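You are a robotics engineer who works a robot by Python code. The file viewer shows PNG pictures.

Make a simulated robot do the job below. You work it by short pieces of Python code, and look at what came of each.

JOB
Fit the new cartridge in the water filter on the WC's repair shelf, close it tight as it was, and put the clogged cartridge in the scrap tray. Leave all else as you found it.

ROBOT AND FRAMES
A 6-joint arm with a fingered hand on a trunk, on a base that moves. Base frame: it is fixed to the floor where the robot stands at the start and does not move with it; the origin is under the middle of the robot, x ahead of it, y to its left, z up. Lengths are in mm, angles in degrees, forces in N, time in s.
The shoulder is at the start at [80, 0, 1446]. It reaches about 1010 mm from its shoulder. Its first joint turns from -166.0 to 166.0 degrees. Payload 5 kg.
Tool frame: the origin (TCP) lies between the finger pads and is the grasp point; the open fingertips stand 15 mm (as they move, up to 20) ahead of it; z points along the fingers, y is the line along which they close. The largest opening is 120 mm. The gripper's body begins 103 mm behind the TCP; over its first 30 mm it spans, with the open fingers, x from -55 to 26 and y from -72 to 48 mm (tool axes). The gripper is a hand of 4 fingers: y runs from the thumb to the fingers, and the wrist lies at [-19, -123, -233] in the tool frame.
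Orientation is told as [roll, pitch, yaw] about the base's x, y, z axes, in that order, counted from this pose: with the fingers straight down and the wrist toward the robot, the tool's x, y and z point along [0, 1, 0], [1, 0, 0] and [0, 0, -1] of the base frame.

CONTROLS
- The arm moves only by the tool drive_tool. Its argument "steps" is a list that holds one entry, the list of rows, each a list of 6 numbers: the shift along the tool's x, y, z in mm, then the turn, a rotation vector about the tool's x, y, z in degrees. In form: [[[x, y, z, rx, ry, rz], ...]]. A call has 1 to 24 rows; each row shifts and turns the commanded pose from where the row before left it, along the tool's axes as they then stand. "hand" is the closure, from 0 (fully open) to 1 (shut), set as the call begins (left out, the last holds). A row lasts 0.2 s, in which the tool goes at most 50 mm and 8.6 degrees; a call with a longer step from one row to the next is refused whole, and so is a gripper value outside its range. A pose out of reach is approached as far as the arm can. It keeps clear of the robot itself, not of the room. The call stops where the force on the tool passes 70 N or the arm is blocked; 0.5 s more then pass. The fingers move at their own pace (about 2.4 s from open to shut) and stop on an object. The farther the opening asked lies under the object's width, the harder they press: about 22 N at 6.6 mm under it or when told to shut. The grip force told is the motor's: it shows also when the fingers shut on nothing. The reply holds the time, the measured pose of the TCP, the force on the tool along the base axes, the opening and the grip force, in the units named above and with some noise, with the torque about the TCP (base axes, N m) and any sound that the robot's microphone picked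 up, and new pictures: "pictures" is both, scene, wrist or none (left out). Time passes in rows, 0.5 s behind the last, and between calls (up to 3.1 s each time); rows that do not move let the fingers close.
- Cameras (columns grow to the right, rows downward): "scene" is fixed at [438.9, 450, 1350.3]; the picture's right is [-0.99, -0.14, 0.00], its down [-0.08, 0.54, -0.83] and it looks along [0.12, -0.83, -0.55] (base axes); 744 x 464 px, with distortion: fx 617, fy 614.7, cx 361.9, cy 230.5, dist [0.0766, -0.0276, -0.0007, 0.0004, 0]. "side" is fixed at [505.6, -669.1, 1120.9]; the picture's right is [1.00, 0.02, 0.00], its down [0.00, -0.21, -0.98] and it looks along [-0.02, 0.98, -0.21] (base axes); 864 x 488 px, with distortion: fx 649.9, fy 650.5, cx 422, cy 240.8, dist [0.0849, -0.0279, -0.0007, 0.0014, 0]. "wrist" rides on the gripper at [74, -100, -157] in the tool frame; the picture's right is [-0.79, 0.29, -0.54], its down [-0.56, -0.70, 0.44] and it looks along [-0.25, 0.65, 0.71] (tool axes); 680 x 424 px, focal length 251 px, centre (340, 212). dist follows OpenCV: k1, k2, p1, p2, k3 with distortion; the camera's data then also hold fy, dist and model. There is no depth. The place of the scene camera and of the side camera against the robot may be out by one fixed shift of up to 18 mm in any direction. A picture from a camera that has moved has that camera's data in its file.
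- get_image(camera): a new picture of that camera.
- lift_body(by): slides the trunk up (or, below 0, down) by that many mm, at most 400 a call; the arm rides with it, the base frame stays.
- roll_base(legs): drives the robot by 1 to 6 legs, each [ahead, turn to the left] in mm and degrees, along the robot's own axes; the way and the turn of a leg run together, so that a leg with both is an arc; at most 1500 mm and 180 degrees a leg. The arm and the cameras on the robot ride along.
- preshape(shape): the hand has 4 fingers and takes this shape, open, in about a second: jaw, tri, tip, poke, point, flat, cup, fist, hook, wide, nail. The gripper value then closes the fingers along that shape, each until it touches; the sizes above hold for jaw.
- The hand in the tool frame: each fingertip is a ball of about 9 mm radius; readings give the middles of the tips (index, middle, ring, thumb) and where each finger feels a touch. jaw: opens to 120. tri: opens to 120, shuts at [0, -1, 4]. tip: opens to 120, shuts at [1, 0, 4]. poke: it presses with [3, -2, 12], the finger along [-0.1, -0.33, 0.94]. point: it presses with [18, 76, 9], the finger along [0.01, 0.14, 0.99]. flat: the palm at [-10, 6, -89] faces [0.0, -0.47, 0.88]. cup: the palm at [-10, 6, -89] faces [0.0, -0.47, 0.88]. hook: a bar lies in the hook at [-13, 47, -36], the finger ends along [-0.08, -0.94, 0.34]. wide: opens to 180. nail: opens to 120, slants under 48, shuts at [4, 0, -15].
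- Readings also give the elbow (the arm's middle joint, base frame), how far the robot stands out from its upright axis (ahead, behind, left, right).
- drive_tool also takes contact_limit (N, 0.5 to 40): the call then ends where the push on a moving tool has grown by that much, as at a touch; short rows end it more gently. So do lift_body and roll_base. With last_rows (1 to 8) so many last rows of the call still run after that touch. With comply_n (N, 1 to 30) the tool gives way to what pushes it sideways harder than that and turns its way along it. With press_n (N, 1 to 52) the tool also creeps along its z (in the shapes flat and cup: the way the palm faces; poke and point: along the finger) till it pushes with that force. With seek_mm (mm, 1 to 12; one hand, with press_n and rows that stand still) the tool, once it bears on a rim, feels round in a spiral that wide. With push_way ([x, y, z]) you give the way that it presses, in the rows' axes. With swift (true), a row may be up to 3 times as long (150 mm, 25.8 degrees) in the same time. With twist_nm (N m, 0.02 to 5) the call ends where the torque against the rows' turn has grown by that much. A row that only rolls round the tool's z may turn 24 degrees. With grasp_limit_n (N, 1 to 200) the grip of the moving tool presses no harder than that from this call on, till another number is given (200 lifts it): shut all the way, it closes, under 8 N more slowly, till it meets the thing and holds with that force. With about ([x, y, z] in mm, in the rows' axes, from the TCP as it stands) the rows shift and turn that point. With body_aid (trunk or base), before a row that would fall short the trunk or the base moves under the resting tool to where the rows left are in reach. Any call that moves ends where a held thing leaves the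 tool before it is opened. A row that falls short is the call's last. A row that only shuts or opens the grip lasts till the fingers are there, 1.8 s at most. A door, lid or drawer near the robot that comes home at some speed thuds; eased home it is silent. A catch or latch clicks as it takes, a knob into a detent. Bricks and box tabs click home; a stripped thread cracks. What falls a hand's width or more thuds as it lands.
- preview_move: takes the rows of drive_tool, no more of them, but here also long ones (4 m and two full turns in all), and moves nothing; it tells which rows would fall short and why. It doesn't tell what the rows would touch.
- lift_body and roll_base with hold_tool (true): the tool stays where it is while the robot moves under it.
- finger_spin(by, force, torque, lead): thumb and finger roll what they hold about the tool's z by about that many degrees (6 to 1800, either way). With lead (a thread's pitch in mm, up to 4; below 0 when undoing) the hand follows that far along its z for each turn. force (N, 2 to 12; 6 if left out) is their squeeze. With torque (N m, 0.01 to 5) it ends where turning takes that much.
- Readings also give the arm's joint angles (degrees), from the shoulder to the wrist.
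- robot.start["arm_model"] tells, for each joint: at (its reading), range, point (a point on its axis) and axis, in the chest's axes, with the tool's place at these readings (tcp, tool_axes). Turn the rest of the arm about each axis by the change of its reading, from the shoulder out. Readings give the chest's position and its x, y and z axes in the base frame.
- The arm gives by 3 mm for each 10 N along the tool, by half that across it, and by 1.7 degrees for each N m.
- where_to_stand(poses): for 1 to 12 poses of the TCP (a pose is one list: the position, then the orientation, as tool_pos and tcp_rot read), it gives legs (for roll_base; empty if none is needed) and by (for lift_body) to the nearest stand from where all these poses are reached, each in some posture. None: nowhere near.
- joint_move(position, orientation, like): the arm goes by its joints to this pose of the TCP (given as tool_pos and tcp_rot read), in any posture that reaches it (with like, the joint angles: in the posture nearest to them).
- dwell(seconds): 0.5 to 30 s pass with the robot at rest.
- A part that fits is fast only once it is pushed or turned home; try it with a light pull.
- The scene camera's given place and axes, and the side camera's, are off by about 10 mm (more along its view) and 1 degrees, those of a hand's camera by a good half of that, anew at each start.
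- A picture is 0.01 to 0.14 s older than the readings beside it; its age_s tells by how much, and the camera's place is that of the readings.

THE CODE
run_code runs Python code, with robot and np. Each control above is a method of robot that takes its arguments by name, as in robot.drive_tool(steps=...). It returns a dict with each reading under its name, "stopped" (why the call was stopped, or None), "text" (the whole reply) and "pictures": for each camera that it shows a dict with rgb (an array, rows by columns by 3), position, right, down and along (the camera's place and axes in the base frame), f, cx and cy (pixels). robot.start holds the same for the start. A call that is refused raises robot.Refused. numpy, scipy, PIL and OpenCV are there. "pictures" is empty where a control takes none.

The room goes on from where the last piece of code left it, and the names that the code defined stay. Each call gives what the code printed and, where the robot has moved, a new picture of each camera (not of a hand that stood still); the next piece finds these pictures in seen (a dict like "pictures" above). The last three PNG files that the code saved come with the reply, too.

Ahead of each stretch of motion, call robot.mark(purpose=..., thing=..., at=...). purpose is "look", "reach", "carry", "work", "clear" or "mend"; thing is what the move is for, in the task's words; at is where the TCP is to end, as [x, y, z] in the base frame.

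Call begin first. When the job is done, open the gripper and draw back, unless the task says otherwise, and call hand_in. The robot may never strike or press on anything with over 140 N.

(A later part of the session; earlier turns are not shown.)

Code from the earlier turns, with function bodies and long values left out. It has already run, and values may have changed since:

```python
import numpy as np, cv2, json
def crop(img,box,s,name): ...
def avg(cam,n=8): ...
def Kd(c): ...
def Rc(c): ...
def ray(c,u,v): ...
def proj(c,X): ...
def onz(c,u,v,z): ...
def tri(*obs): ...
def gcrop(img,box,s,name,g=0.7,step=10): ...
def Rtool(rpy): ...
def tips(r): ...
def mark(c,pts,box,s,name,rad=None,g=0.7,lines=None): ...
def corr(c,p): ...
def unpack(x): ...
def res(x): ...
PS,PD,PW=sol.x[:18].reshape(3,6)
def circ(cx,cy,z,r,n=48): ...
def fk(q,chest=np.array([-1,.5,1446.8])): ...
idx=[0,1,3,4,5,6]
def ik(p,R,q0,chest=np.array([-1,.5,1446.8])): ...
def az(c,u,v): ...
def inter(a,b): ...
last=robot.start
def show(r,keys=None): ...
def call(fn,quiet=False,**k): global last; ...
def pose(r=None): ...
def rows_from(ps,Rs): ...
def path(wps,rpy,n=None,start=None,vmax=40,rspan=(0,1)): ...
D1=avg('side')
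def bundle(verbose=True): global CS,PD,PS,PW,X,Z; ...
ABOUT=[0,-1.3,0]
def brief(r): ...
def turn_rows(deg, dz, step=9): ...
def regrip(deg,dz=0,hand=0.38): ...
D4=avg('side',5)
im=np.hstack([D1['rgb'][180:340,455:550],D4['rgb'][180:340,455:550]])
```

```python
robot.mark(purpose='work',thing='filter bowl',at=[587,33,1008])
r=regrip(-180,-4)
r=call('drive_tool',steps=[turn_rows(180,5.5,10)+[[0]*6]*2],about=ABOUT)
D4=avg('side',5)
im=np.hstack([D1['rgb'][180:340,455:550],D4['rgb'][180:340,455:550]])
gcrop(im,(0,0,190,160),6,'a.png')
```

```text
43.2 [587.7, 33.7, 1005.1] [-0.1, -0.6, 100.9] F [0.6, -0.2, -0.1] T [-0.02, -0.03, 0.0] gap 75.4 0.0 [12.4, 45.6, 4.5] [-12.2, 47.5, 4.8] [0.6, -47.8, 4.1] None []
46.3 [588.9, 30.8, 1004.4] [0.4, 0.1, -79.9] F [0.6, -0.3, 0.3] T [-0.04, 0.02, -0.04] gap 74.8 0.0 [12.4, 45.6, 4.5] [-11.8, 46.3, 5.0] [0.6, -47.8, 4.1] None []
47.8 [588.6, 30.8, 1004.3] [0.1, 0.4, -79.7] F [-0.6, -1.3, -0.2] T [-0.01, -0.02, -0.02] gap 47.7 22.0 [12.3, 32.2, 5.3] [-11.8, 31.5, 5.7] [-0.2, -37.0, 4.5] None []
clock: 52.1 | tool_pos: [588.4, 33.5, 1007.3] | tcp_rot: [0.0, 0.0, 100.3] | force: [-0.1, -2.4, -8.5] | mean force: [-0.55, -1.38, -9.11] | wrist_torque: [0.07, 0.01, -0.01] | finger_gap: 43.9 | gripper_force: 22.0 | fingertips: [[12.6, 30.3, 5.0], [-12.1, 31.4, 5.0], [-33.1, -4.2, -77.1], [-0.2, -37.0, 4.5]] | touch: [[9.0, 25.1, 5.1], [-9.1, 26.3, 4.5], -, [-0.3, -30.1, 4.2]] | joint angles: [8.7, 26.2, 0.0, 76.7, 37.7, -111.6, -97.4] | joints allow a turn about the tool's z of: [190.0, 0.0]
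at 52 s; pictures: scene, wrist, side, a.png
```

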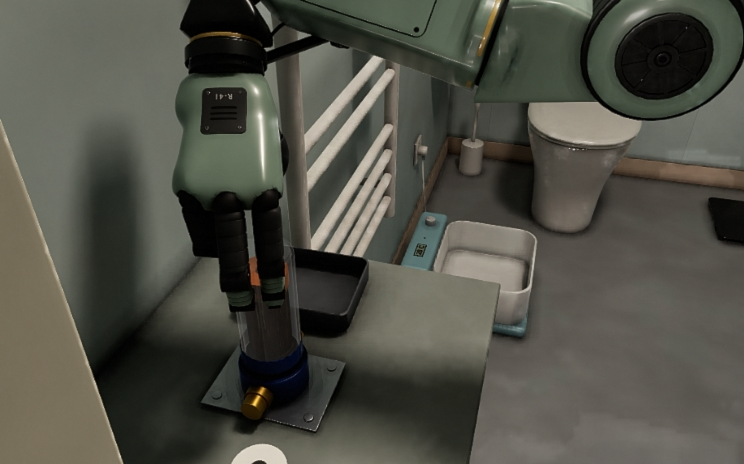

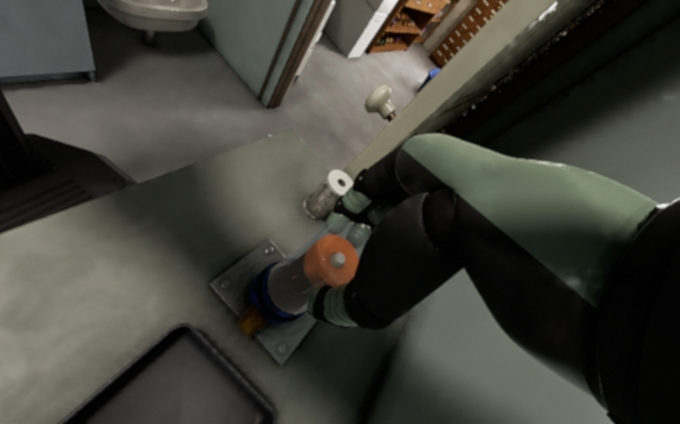

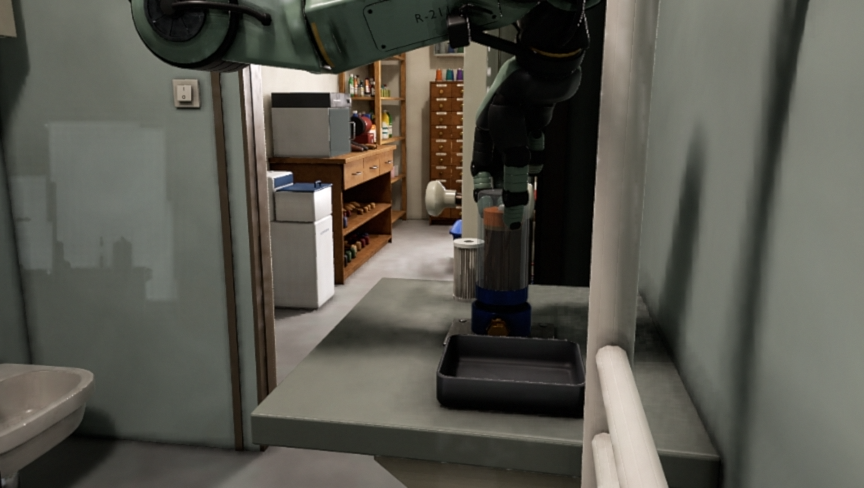

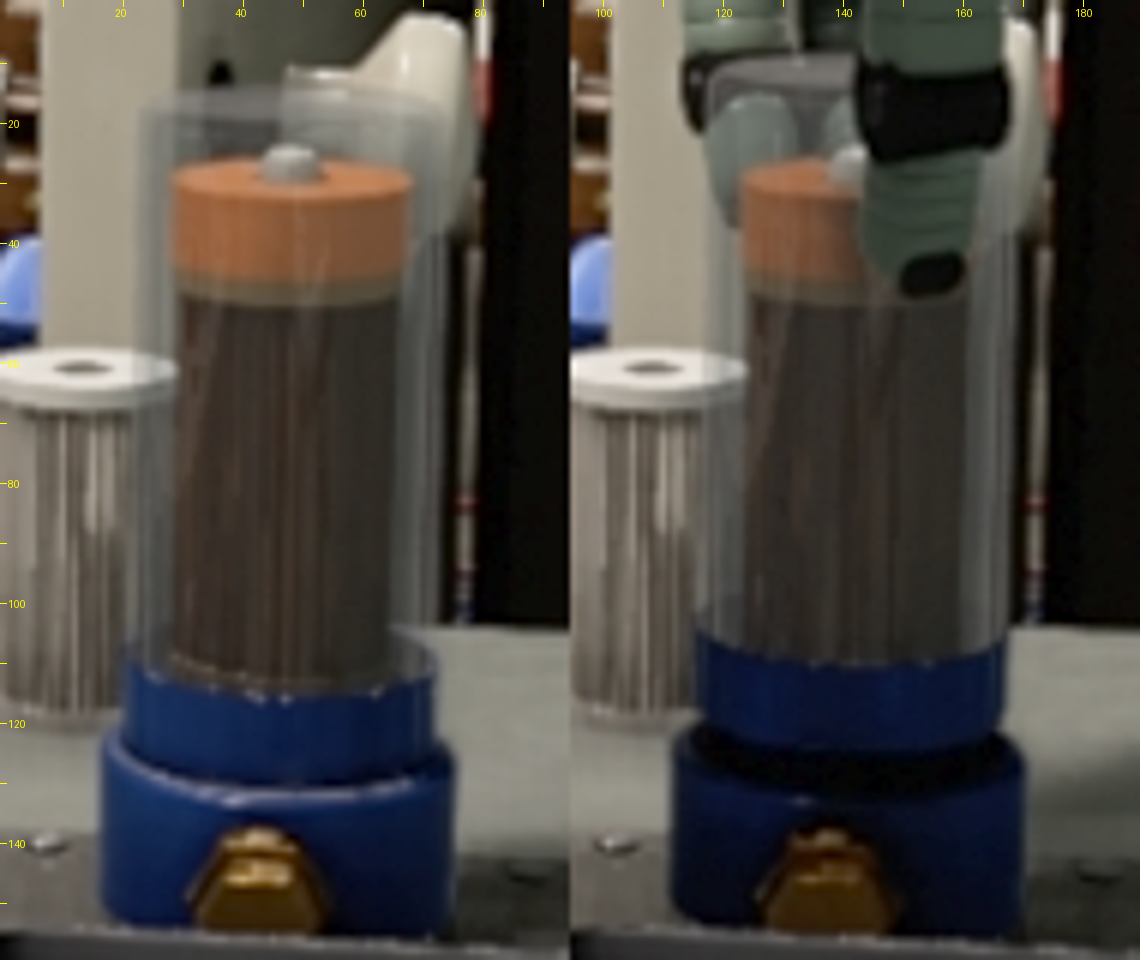

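```python
robot.mark(purpose='work',thing='filter bowl',at=[588,32,1009])
r=regrip(-180,-4.5)
r=call('drive_tool',steps=[turn_rows(80,4.5,10)+[[0]*6]*2],about=ABOUT)
D4=avg('side',5)
im=np.hstack([D1['rgb'][180:340,455:550],D4['rgb'][180:340,455:550]])
gcrop(im,(0,0,190,160),6,'a.png')
```

```text
54.5 [588.4, 33.3, 1006.8] [0.0, 0.1, 100.2] F [0.5, -0.4, -0.6] T [0.01, -0.01, 0.0] gap 76.4 0.1 [11.1, 45.9, 5.8] [-11.8, 47.4, 4.9] [0.2, -48.2, 3.8] None []
57.5 [587.7, 30.7, 1005.2] [0.4, 0.2, -79.8] F [-0.4, 0.6, -0.2] T [0.01, 0.01, 0.03] gap 76.4 0.0 [11.1, 45.9, 5.8] [-11.8, 47.4, 4.9] [0.2, -48.2, 3.8] None []
59.0 [587.7, 30.6, 1004.8] [0.2, 0.2, -79.6] F [-0.3, -0.7, -0.3] T [0.02, 0.01, -0.04] gap 49.5 21.8 [11.7, 31.7, 4.7] [-11.1, 33.0, 5.0] [0.2, -37.0, 4.2] None []
clock: 61.4 | tool_pos: [590.0, 30.3, 1006.2] | tcp_rot: [-0.1, 0.2, 0.5] | force: [-3.7, -0.5, -8.9] | mean force: [-3.32, -1.09, -9.44] | wrist_torque: [-0.03, 0.06, -0.07] | finger_gap: 45.7 | gripper_force: 22.6 | fingertips: [[11.6, 31.5, 4.2], [-12.5, 31.1, 4.7], [-34.2, -5.5, -77.7], [0.7, -36.9, 4.1]] | touch: [[9.3, 26.3, 5.3], [-8.4, 26.3, 5.2], -, [-0.5, -29.7, 3.4]] | joint angles: [-1.6, 2.8, 0.0, 109.7, -0.8, -75.8, 1.0] | joints allow a turn about the tool's z of: [90.0, -100.0]
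at 61 s; pictures: scene, wrist, side, a.png
```

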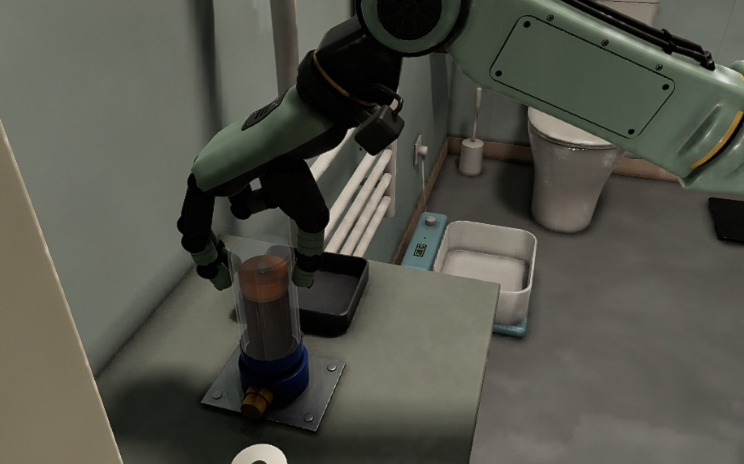

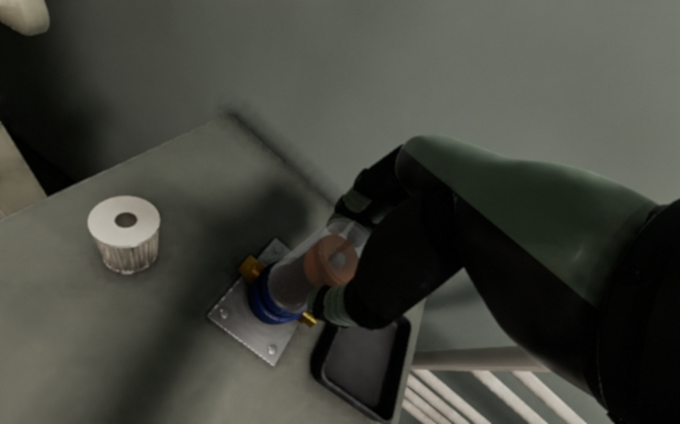

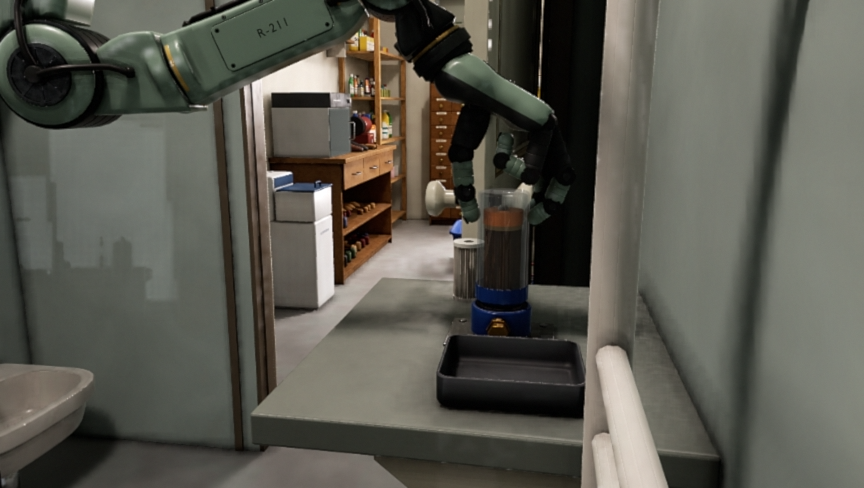

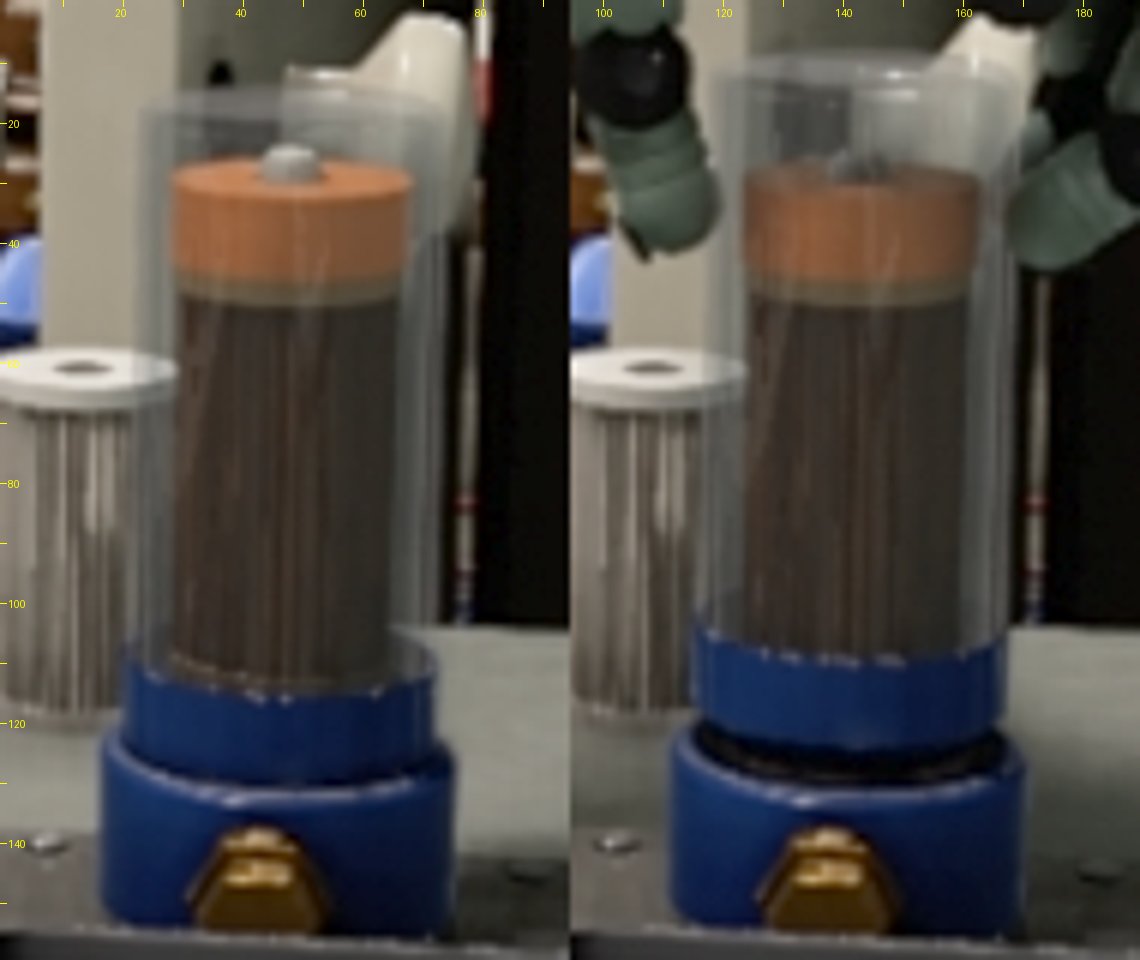

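```python
W5=avg('wrist',6); r5=last; S5=avg('scene',4); D5=D4
r=call('drive_tool',steps=[turn_rows(100,0.5,10)+[[0]*6]*2],about=ABOUT)
D4=avg('side',5)
im=np.hstack([D1['rgb'][180:340,455:550],D4['rgb'][180:340,455:550]])
gcrop(im,(0,0,190,160),6,'a.png')
```

```text
clock: 64.1 | tool_pos: [589.6, 34.0, 1006.6] | tcp_rot: [-0.2, -0.4, 100.4] | force: [-1.5, 0.4, -10.1] | mean force: [-2.15, 0.08, -9.8] | wrist_torque: [0.0, -0.03, -0.04] | finger_gap: 45.4 | gripper_force: 22.0 | fingertips: [[11.3, 32.2, 5.3], [-12.5, 31.1, 4.7], [-34.2, -5.5, -77.7], [0.3, -35.4, 3.9]] | touch: [[9.0, 26.2, 5.0], [-9.3, 25.8, 4.9], -, [0.0, -29.8, 4.7]] | joint angles: [8.9, 26.3, 0.0, 76.5, 38.1, -111.6, -97.5] | joints allow a turn about the tool's z of: [190.0, 0.0]
at 64 s; pictures: scene, wrist, side, a.png
```

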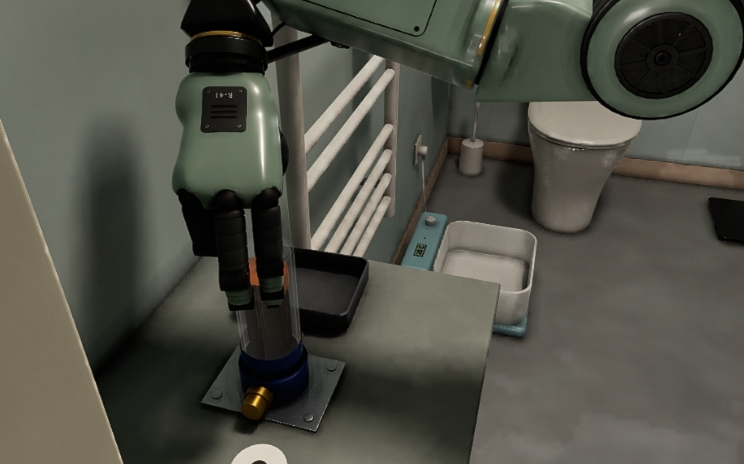

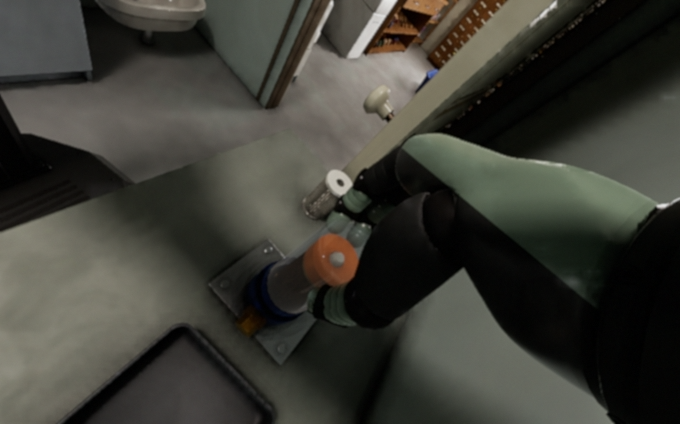

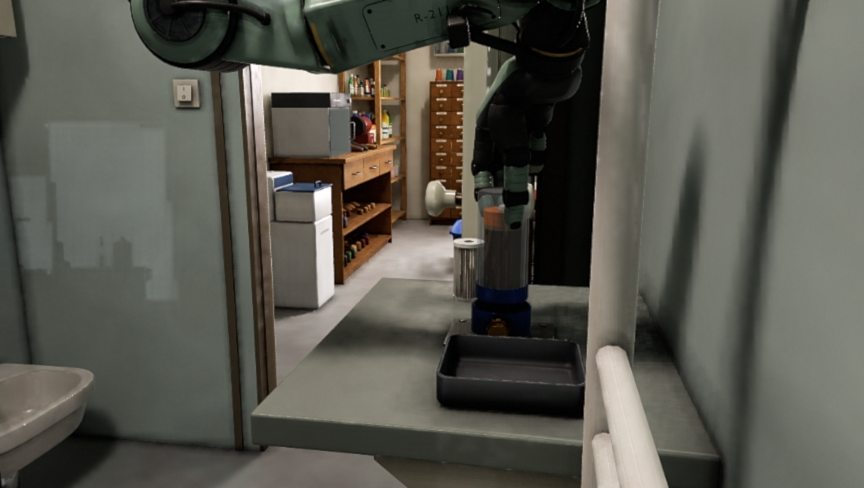

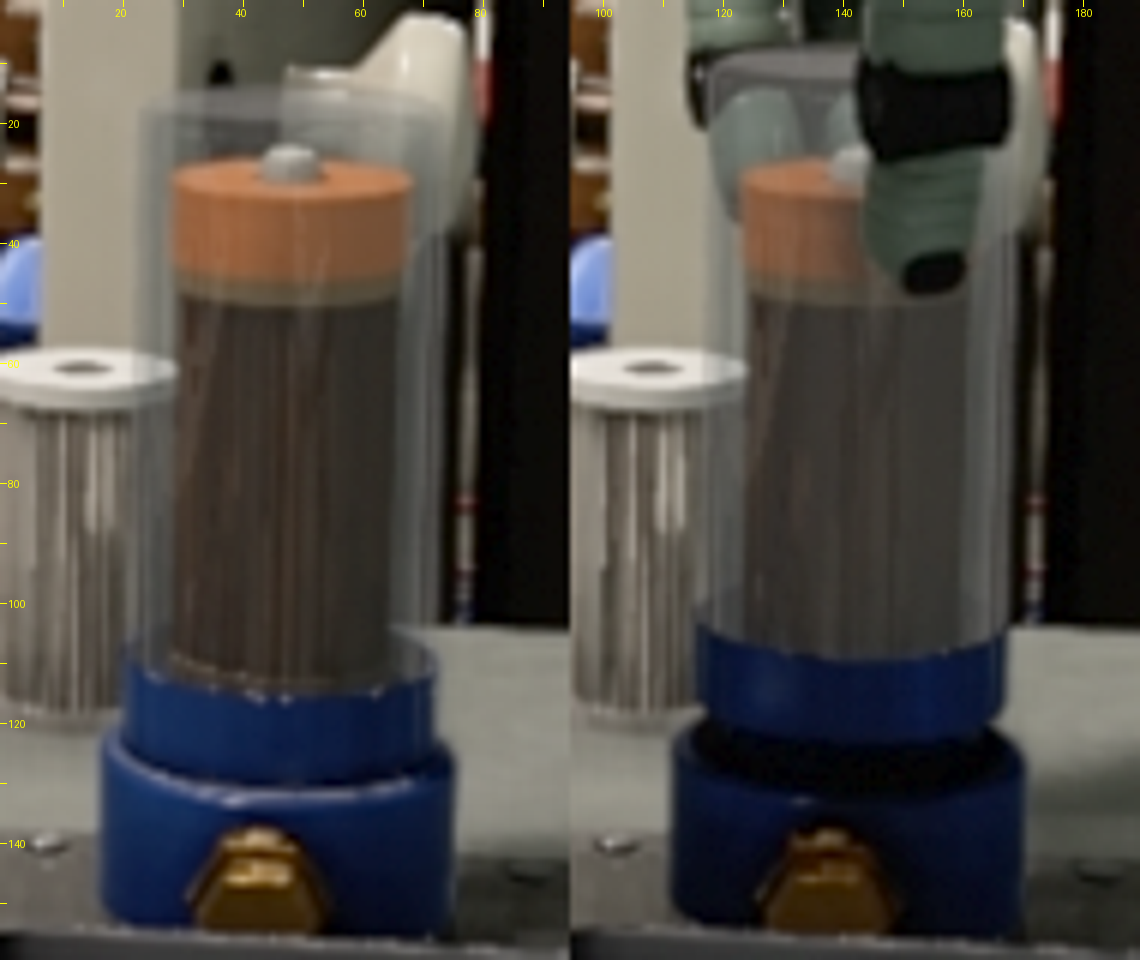

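```python
robot.mark(purpose='work',thing='filter bowl',at=[588,32,1010])
r=regrip(-180,-4.0)
r=call('drive_tool',steps=[turn_rows(80,4.0,10)+[[0]*6]*2],about=ABOUT)
D4=avg('side',5)
im=np.hstack([D1['rgb'][180:340,455:550],D4['rgb'][180:340,455:550]])
gcrop(im,(0,0,190,160),6,'a.png')
```

```text
66.7 [589.2, 33.9, 1006.1] [-0.1, -0.4, 100.3] F [-0.4, 0.7, -0.5] T [-0.01, 0.0, -0.01] gap 75.0 0.1 [12.5, 46.7, 5.8] [-12.4, 46.3, 4.8] [-0.5, -47.3, 4.5] None []
69.8 [587.9, 28.8, 1007.7] [0.2, -0.1, -80.1] F [0.3, 0.6, -0.1] T [0.0, 0.01, -0.01] gap 74.6 0.0 [12.5, 46.7, 5.8] [-12.4, 46.3, 4.8] [-0.2, -46.9, 3.5] None []
71.3 [587.9, 28.9, 1007.2] [0.1, -0.1, -79.8] F [0.7, -0.4, 0.4] T [-0.04, -0.02, -0.01] gap 47.1 21.6 [10.9, 30.5, 5.0] [-10.9, 32.2, 4.9] [1.0, -36.5, 3.3] None []
clock: 73.7 | tool_pos: [589.0, 31.1, 1007.9] | tcp_rot: [0.1, -0.2, 0.2] | force: [2.9, 1.3, -3.9] | mean force: [2.21, 0.31, -3.02] | wrist_torque: [-0.01, -0.1, -0.04] | finger_gap: 44.0 | gripper_force: 22.3 | fingertips: [[10.9, 30.5, 5.0], [-11.7, 30.7, 5.2], [-33.6, -5.6, -78.3], [0.2, -36.8, 4.2]] | touch: [[9.0, 24.8, 4.5], [-8.5, 25.2, 5.5], -, [-0.2, -30.4, 3.2]] | joint angles: [-1.6, 2.5, 0.0, 110.3, -0.8, -75.6, 1.4] | joints allow a turn about the tool's z of: [90.0, -100.0]
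at 74 s; pictures: scene, wrist, side, a.png
```

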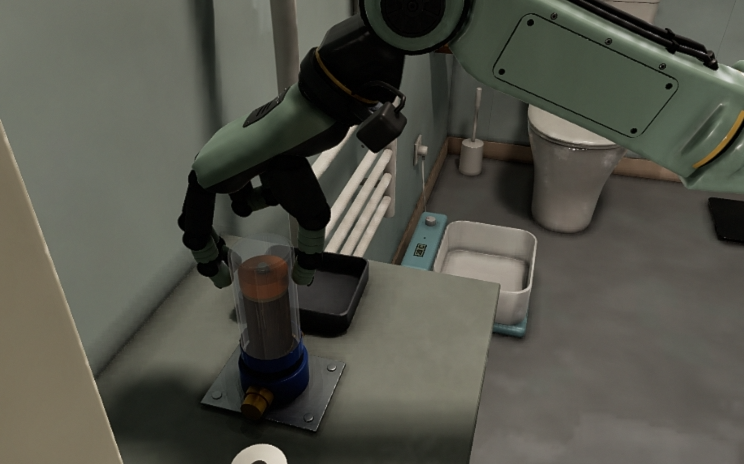

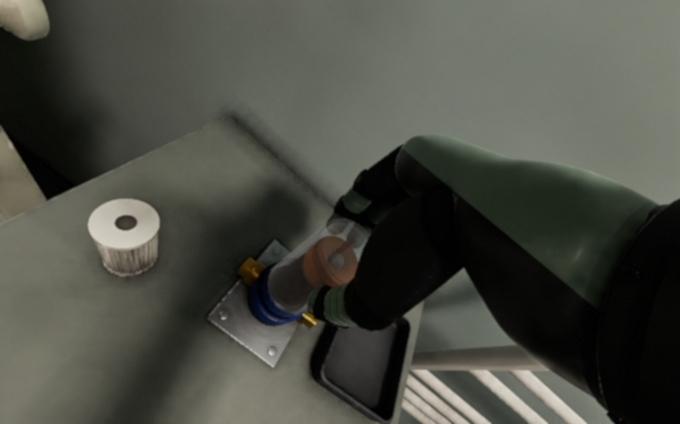

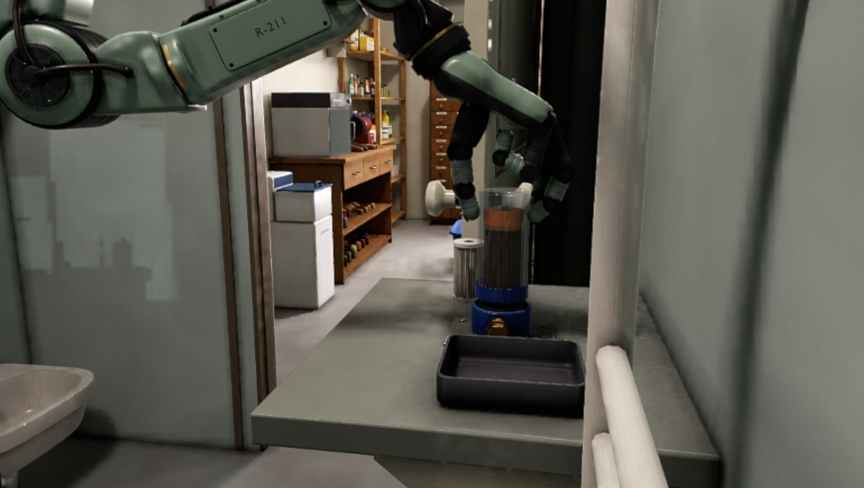

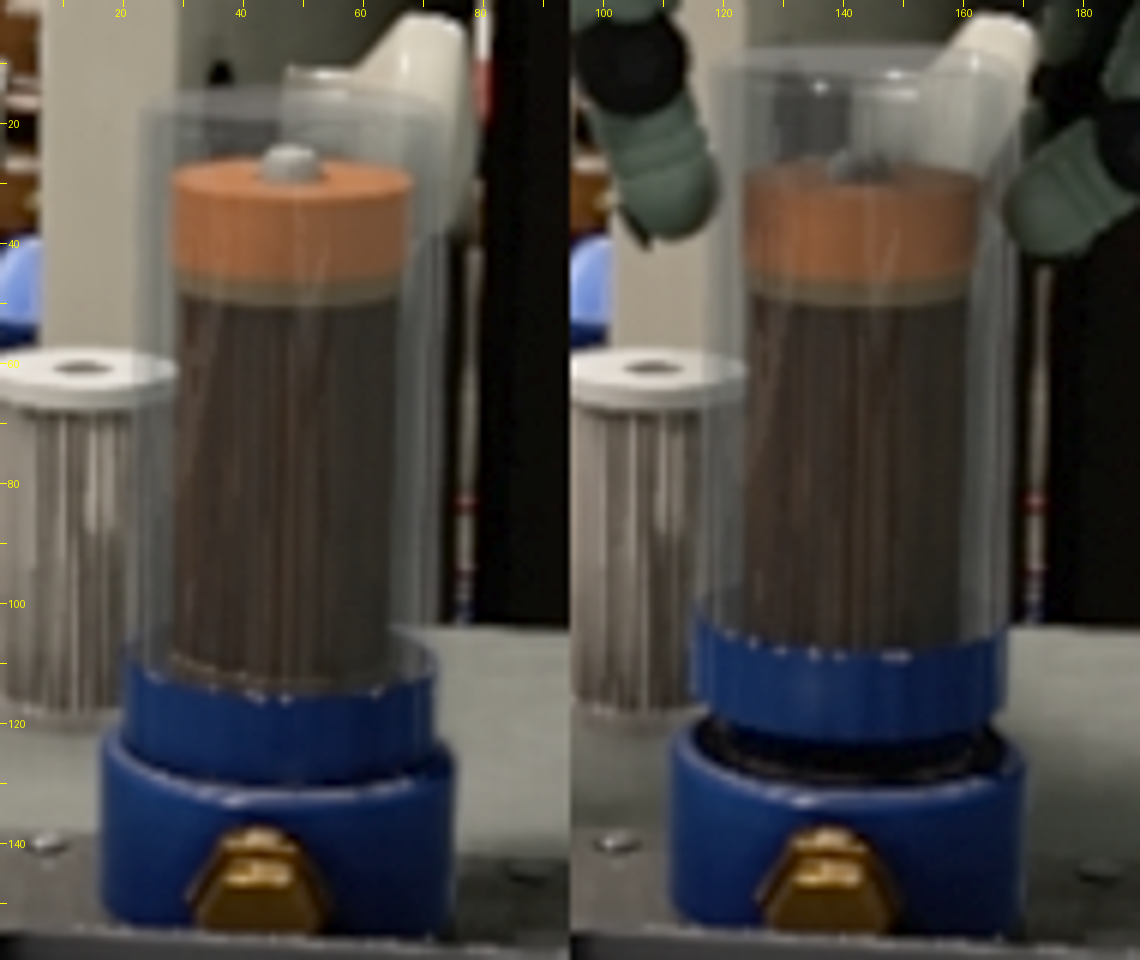

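```python
r=call('drive_tool',steps=[turn_rows(100,2.5,10)+[[0]*6]*2],about=ABOUT)
D4=avg('side',5)
im=np.hstack([D1['rgb'][180:340,455:550],D4['rgb'][180:340,455:550]])
gcrop(im,(0,0,190,160),6,'a.png')
```

```text
clock: 76.6 | tool_pos: [587.1, 31.4, 1013.9] | tcp_rot: [-0.2, 0.0, 100.1] | force: [-0.7, 0.2, -1.8] | mean force: [-0.2, -0.44, -0.97] | wrist_torque: [-0.01, -0.02, 0.01] | finger_gap: 44.1 | gripper_force: 22.0 | fingertips: [[12.4, 30.4, 5.4], [-11.0, 30.8, 4.5], [-33.6, -5.6, -78.3], [-0.5, -36.8, 3.0]] | touch: [[9.4, 24.8, 5.9], [-8.5, 25.0, 4.5], -, [-2.3, -31.2, 2.9]] | joint angles: [8.9, 26.2, 0.0, 77.6, 38.1, -112.3, -97.0] | joints allow a turn about the tool's z of: [190.0, 0.0]
at 77 s; pictures: scene, wrist, side, a.png
```

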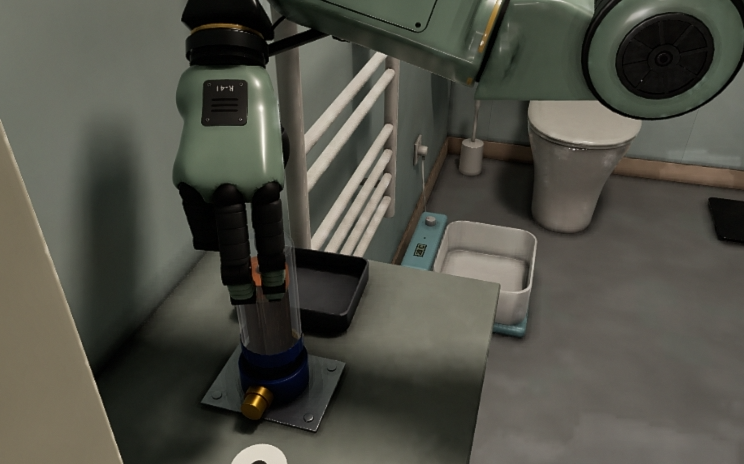

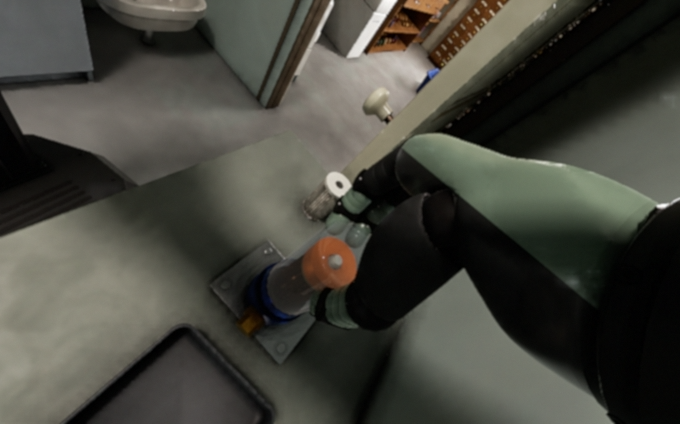

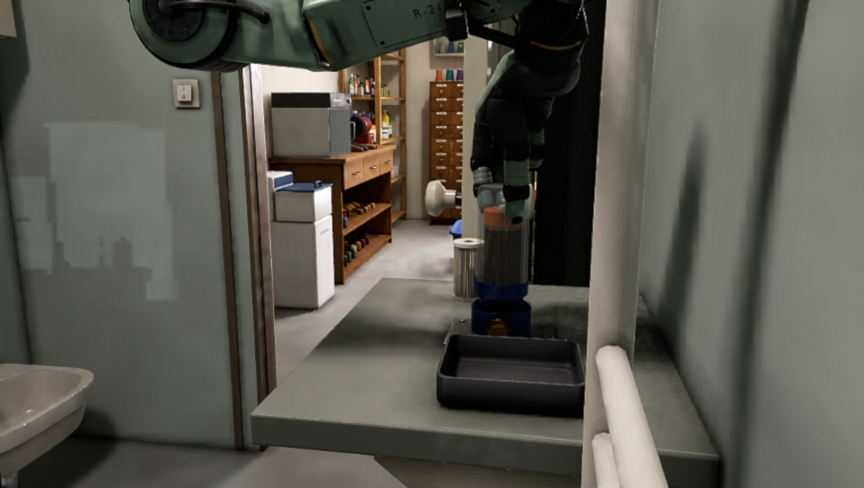

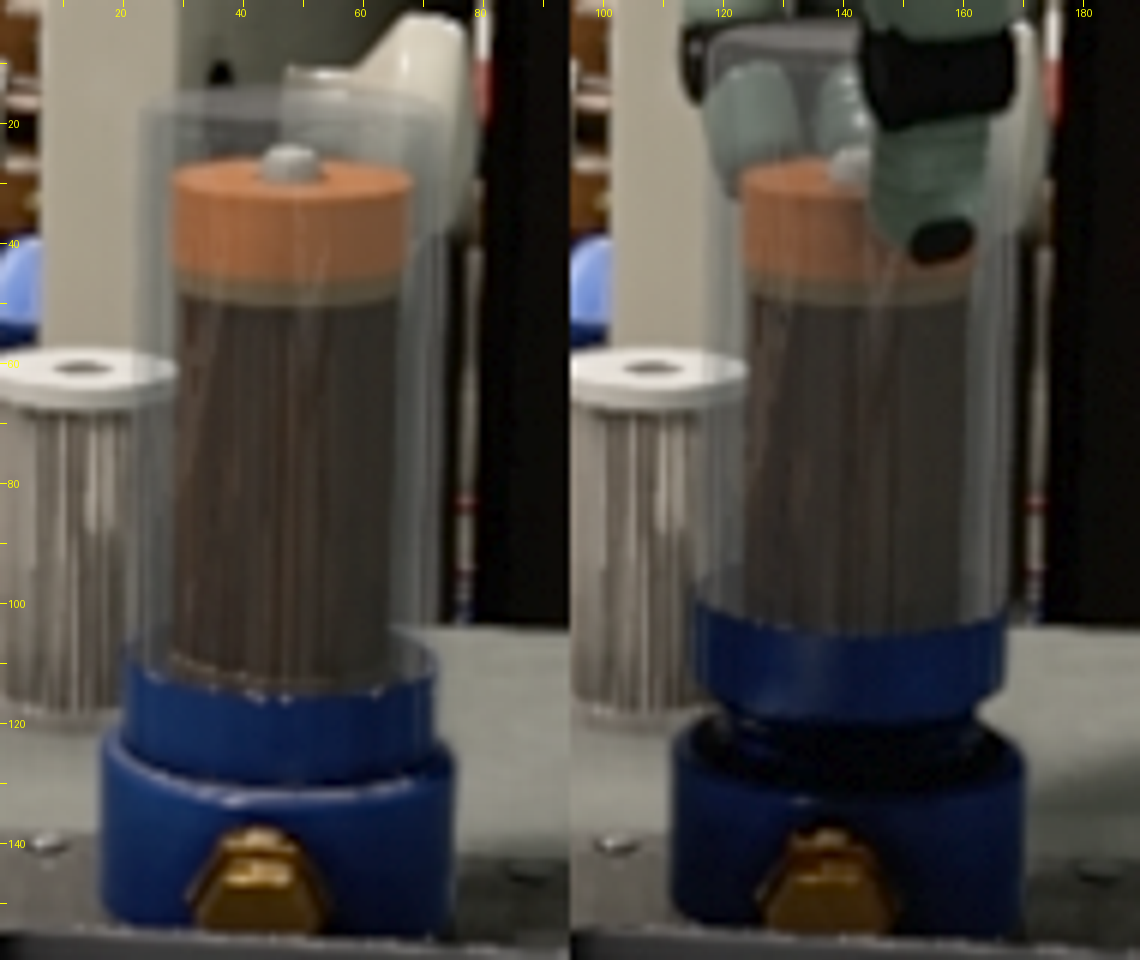

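```python
ch=np.array([0,0,1550.5])
q=np.array(last['joint angles'])
for z,yaw in [(1014,100),(1022,98),(1035,88),(1060,65),(1090,35),(1130,0),(1130,30),(1130,-30)]:
    q,c=ik(np.array([587.5,31,z]),Rtool([0,0,yaw]),q,ch); print(z,yaw,q[idx].round(0),round(c,2))
for p,yaw in [((470,-70,1130),0),((470,-70,964),0),((470,-70,964),30),((470,60,870),0),((480,-70,870),0),((587,-104,925),0),((557,178,925),0)]:
    q,c=ik(np.array(p),Rtool([0,0,yaw]),q,ch); print(p,yaw,q[idx].round(0),round(c,2),fk(q,ch)[2][3].round(0))
n=18; t=np.linspace(0,1,n+1)
zz=118*(0.5*t+0.5*(1-np.cos(np.pi*t))/2); yy=100*np.clip((zz-4)/112,0,1)
rowsL=[[0,0,float(-a),0,0,float(b)] for a,b in zip(np.diff(zz),np.diff(yy))]
print(np.array(rowsL)[:,[2,5]].round(1).T)
print(robot.preview_move(steps=[rowsL])['text'])
```

```text
1014 100 [   9.   26.   77.   38. -112.  -97.] 0.0
1022 98 [   9.   26.   79.   39. -113.  -94.] 0.0
1035 88 [  10.   23.   86.   39. -110.  -84.] 0.0
1060 65 [  11.   18.   99.   37. -103.  -63.] 0.0
1090 35 [  8.  12. 113.  24. -95. -34.] 0.0
1130 0 [ -2.  10. 123.  -1. -97.   1.] 0.0
1130 30 [   7.   14.  118.   21. -100.  -27.] 0.0
1130 -30 [ -11.   12.  121.  -24. -102.   29.] 0.0
(470, -70, 1130) 0 [  19.   -3.  139.   11. -101.  -13.] 0.0 [  99.   -6. 1142.]
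(470, -70, 964) 0 [ 19. -13. 119.  12. -70. -19.] 0.0 [  26.   18. 1146.]
(470, -70, 964) 30 [ 27.  -7. 112.  30. -84. -54.] 0.0 [  72.    4. 1142.]
(470, 60, 870) 0 [ -9. -15. 104.  -7. -53.  11.] 0.0 [  12.  -10. 1148.]
(480, -70, 870) 0 [ 18. -12. 102.  13. -55. -22.] 0.0 [  34.   15. 1145.]
(587, -104, 925) 0 [ 18.   3.  95.  12. -63. -20.] 0.0 [ 139.  -19. 1146.]
(557, 178, 925) 0 [-24.   1.  98. -16. -65.  26.] 0.0 [ 122.   19. 1144.]
[[-3.7 -4.6 -5.5 -6.2 -6.9 -7.5 -7.9 -8.2 -8.4 -8.4 -8.2 -7.9 -7.5 -6.9 -6.2 -5.5 -4.6 -3.7]
 [ 0.   3.9  4.9  5.6  6.2  6.7  7.1  7.4  7.5  7.5  7.4  7.1  6.7  6.2  5.6  4.9  4.1  1.5]]
every row is in reach
fingertips at the last pose, as now bent (base frame): [[617.0, 45.0, 1126.0], [618.0, 22.0, 1126.0], [582.0, -1.0, 1209.0], [550.0, 31.0, 1128.0]]
at 77 s; pictures: scene, wrist, side
```

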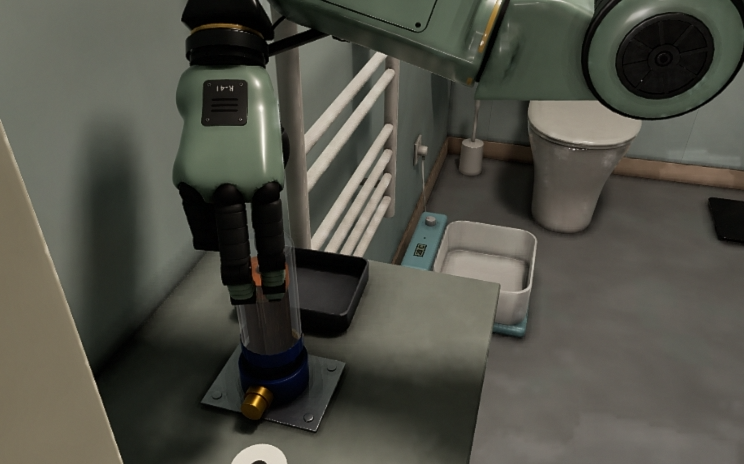

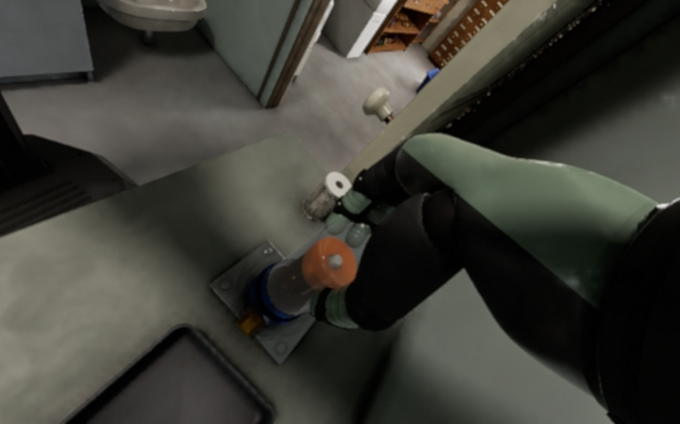

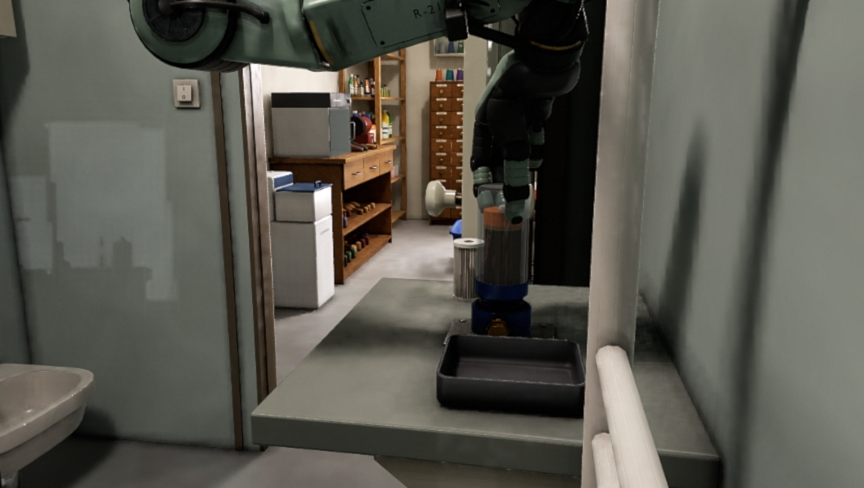

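```python
robot.mark(purpose='carry',thing='filter bowl',at=[460,-70,963])
r=call('drive_tool',steps=[rowsL],about=ABOUT,contact_limit=8)
D6=avg('side',5);S6=avg('scene',5);W6=avg('wrist',5);r6=last
gcrop(D6['rgb'],(430,50,590,345),4,'a.png')
gcrop(S6['rgb'],(180,90,350,430),3.5,'b.png')
gcrop(W6['rgb'],(180,180,420,424),4,'c.png')
```

```text
clock: 81.9 | tool_pos: [588.6, 31.1, 1132.7] | tcp_rot: [-0.1, -0.3, 0.3] | force: [0.1, 0.0, -1.4] | wrist_torque: [-0.01, -0.05, 0.0] | finger_gap: 44.1 | gripper_force: 21.6 | fingertips: [[12.4, 30.4, 5.4], [-10.9, 29.1, 5.8], [-33.6, -5.6, -78.3], [0.0, -37.4, 3.5]] | touch: [[9.7, 25.9, 4.6], [-7.2, 25.3, 4.8], -, [-0.3, -31.6, 3.5]] | joint angles: [-1.8, 10.5, 0.0, 123.5, -1.0, -96.7, 1.0] | joints allow a turn about the tool's z of: [60.0, -70.0]
at 82 s; pictures: scene, wrist, side, a.png, b.png, c.png
```

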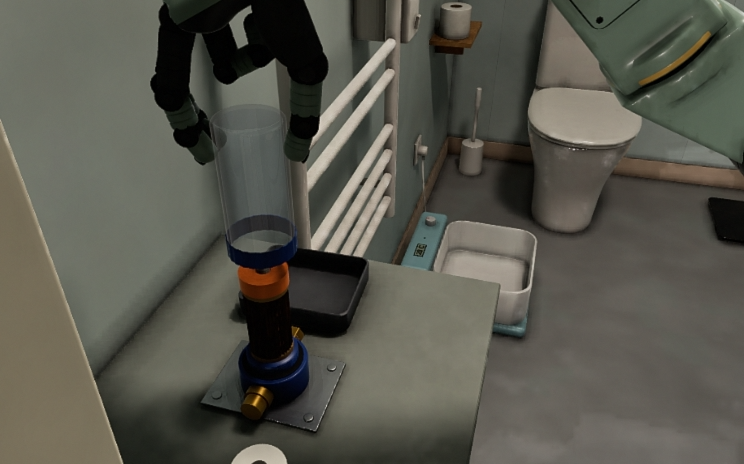

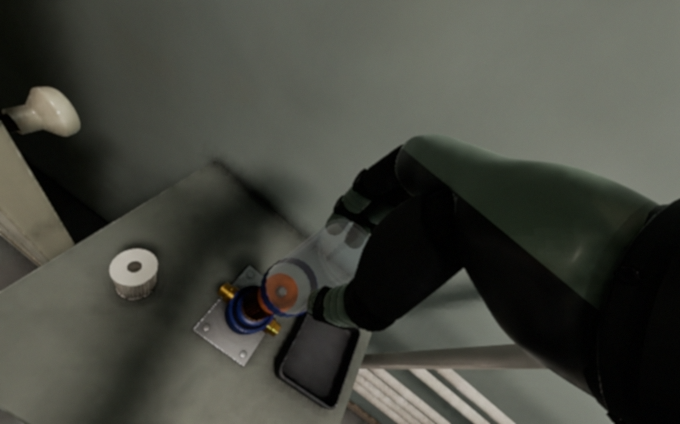

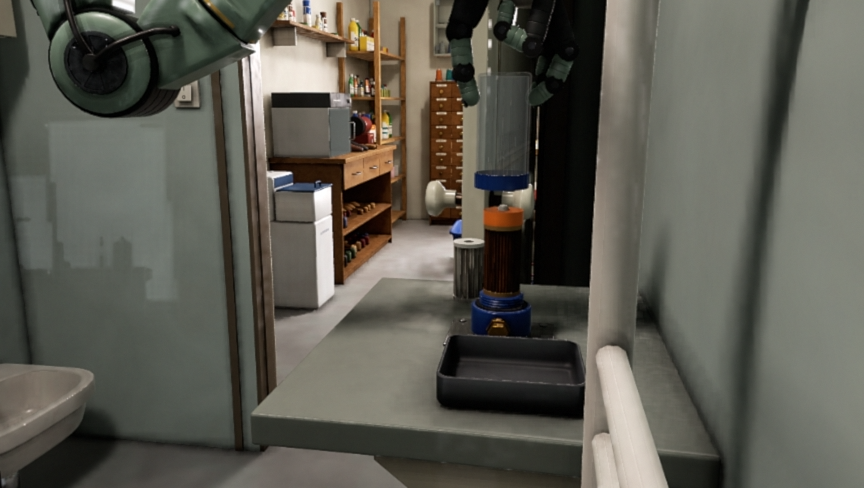

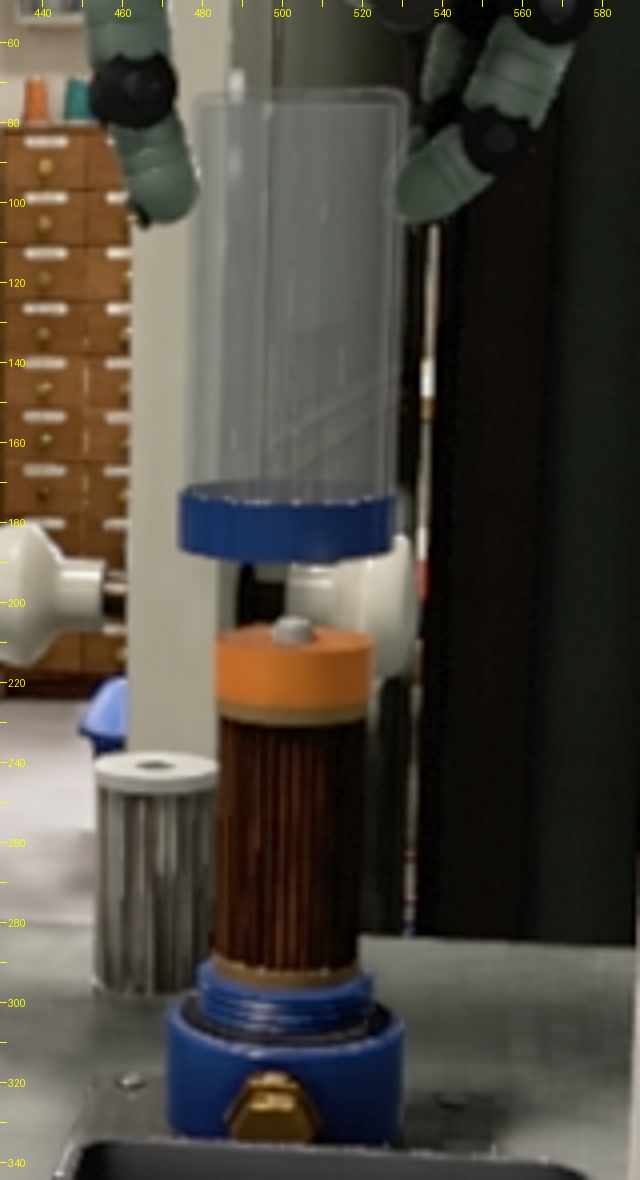

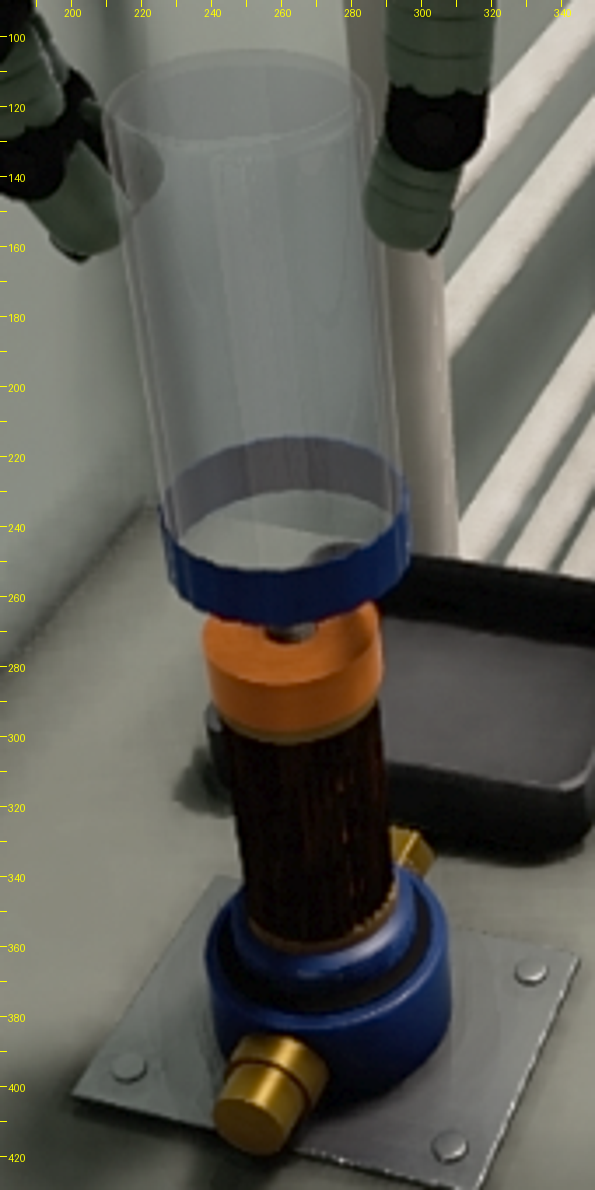

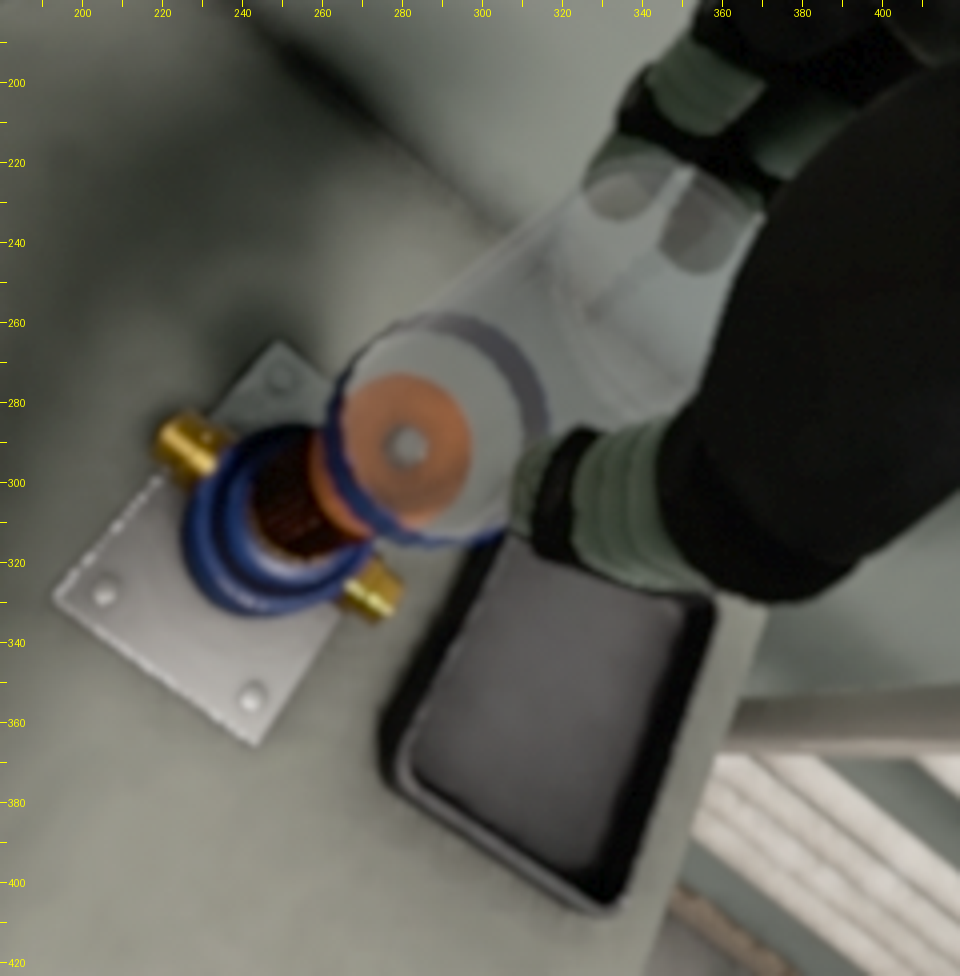

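```python
BW=np.array([452,-70.])
rows=path([(545,0,1128),(470,-57,1060),(BW[0],BW[1],1000),(BW[0],BW[1],972)],[0,0,0])
print(len(rows),robot.preview_move(steps=[rows+[[0,0,12,0,0,0]]])['text'])
rr=path([(500,70,1000),(465,85,871)],[0,0,0])
print(robot.preview_move(steps=[rr])['text'])
for v in (186,187.5): 
    o,r_=ray(corr(D6,PD),501,v); print(v,(o+r_*(31.3-o[1])/r_[1]).round(1))
```

```text
10 every row is in reach
fingertips at the last pose, as now bent (base frame): [[481.0, -57.0, 953.0], [481.0, -80.0, 953.0], [447.0, -102.0, 1036.0], [413.0, -69.0, 955.0]]
every row is in reach
fingertips at the last pose, as now bent (base frame): [[494.0, 98.0, 865.0], [494.0, 75.0, 865.0], [459.0, 53.0, 948.0], [426.0, 86.0, 866.0]]
186 [ 585.5   31.3 1032.2]
187.5 [ 585.5   31.3 1030.6]
at 82 s; pictures: scene, wrist, side
```

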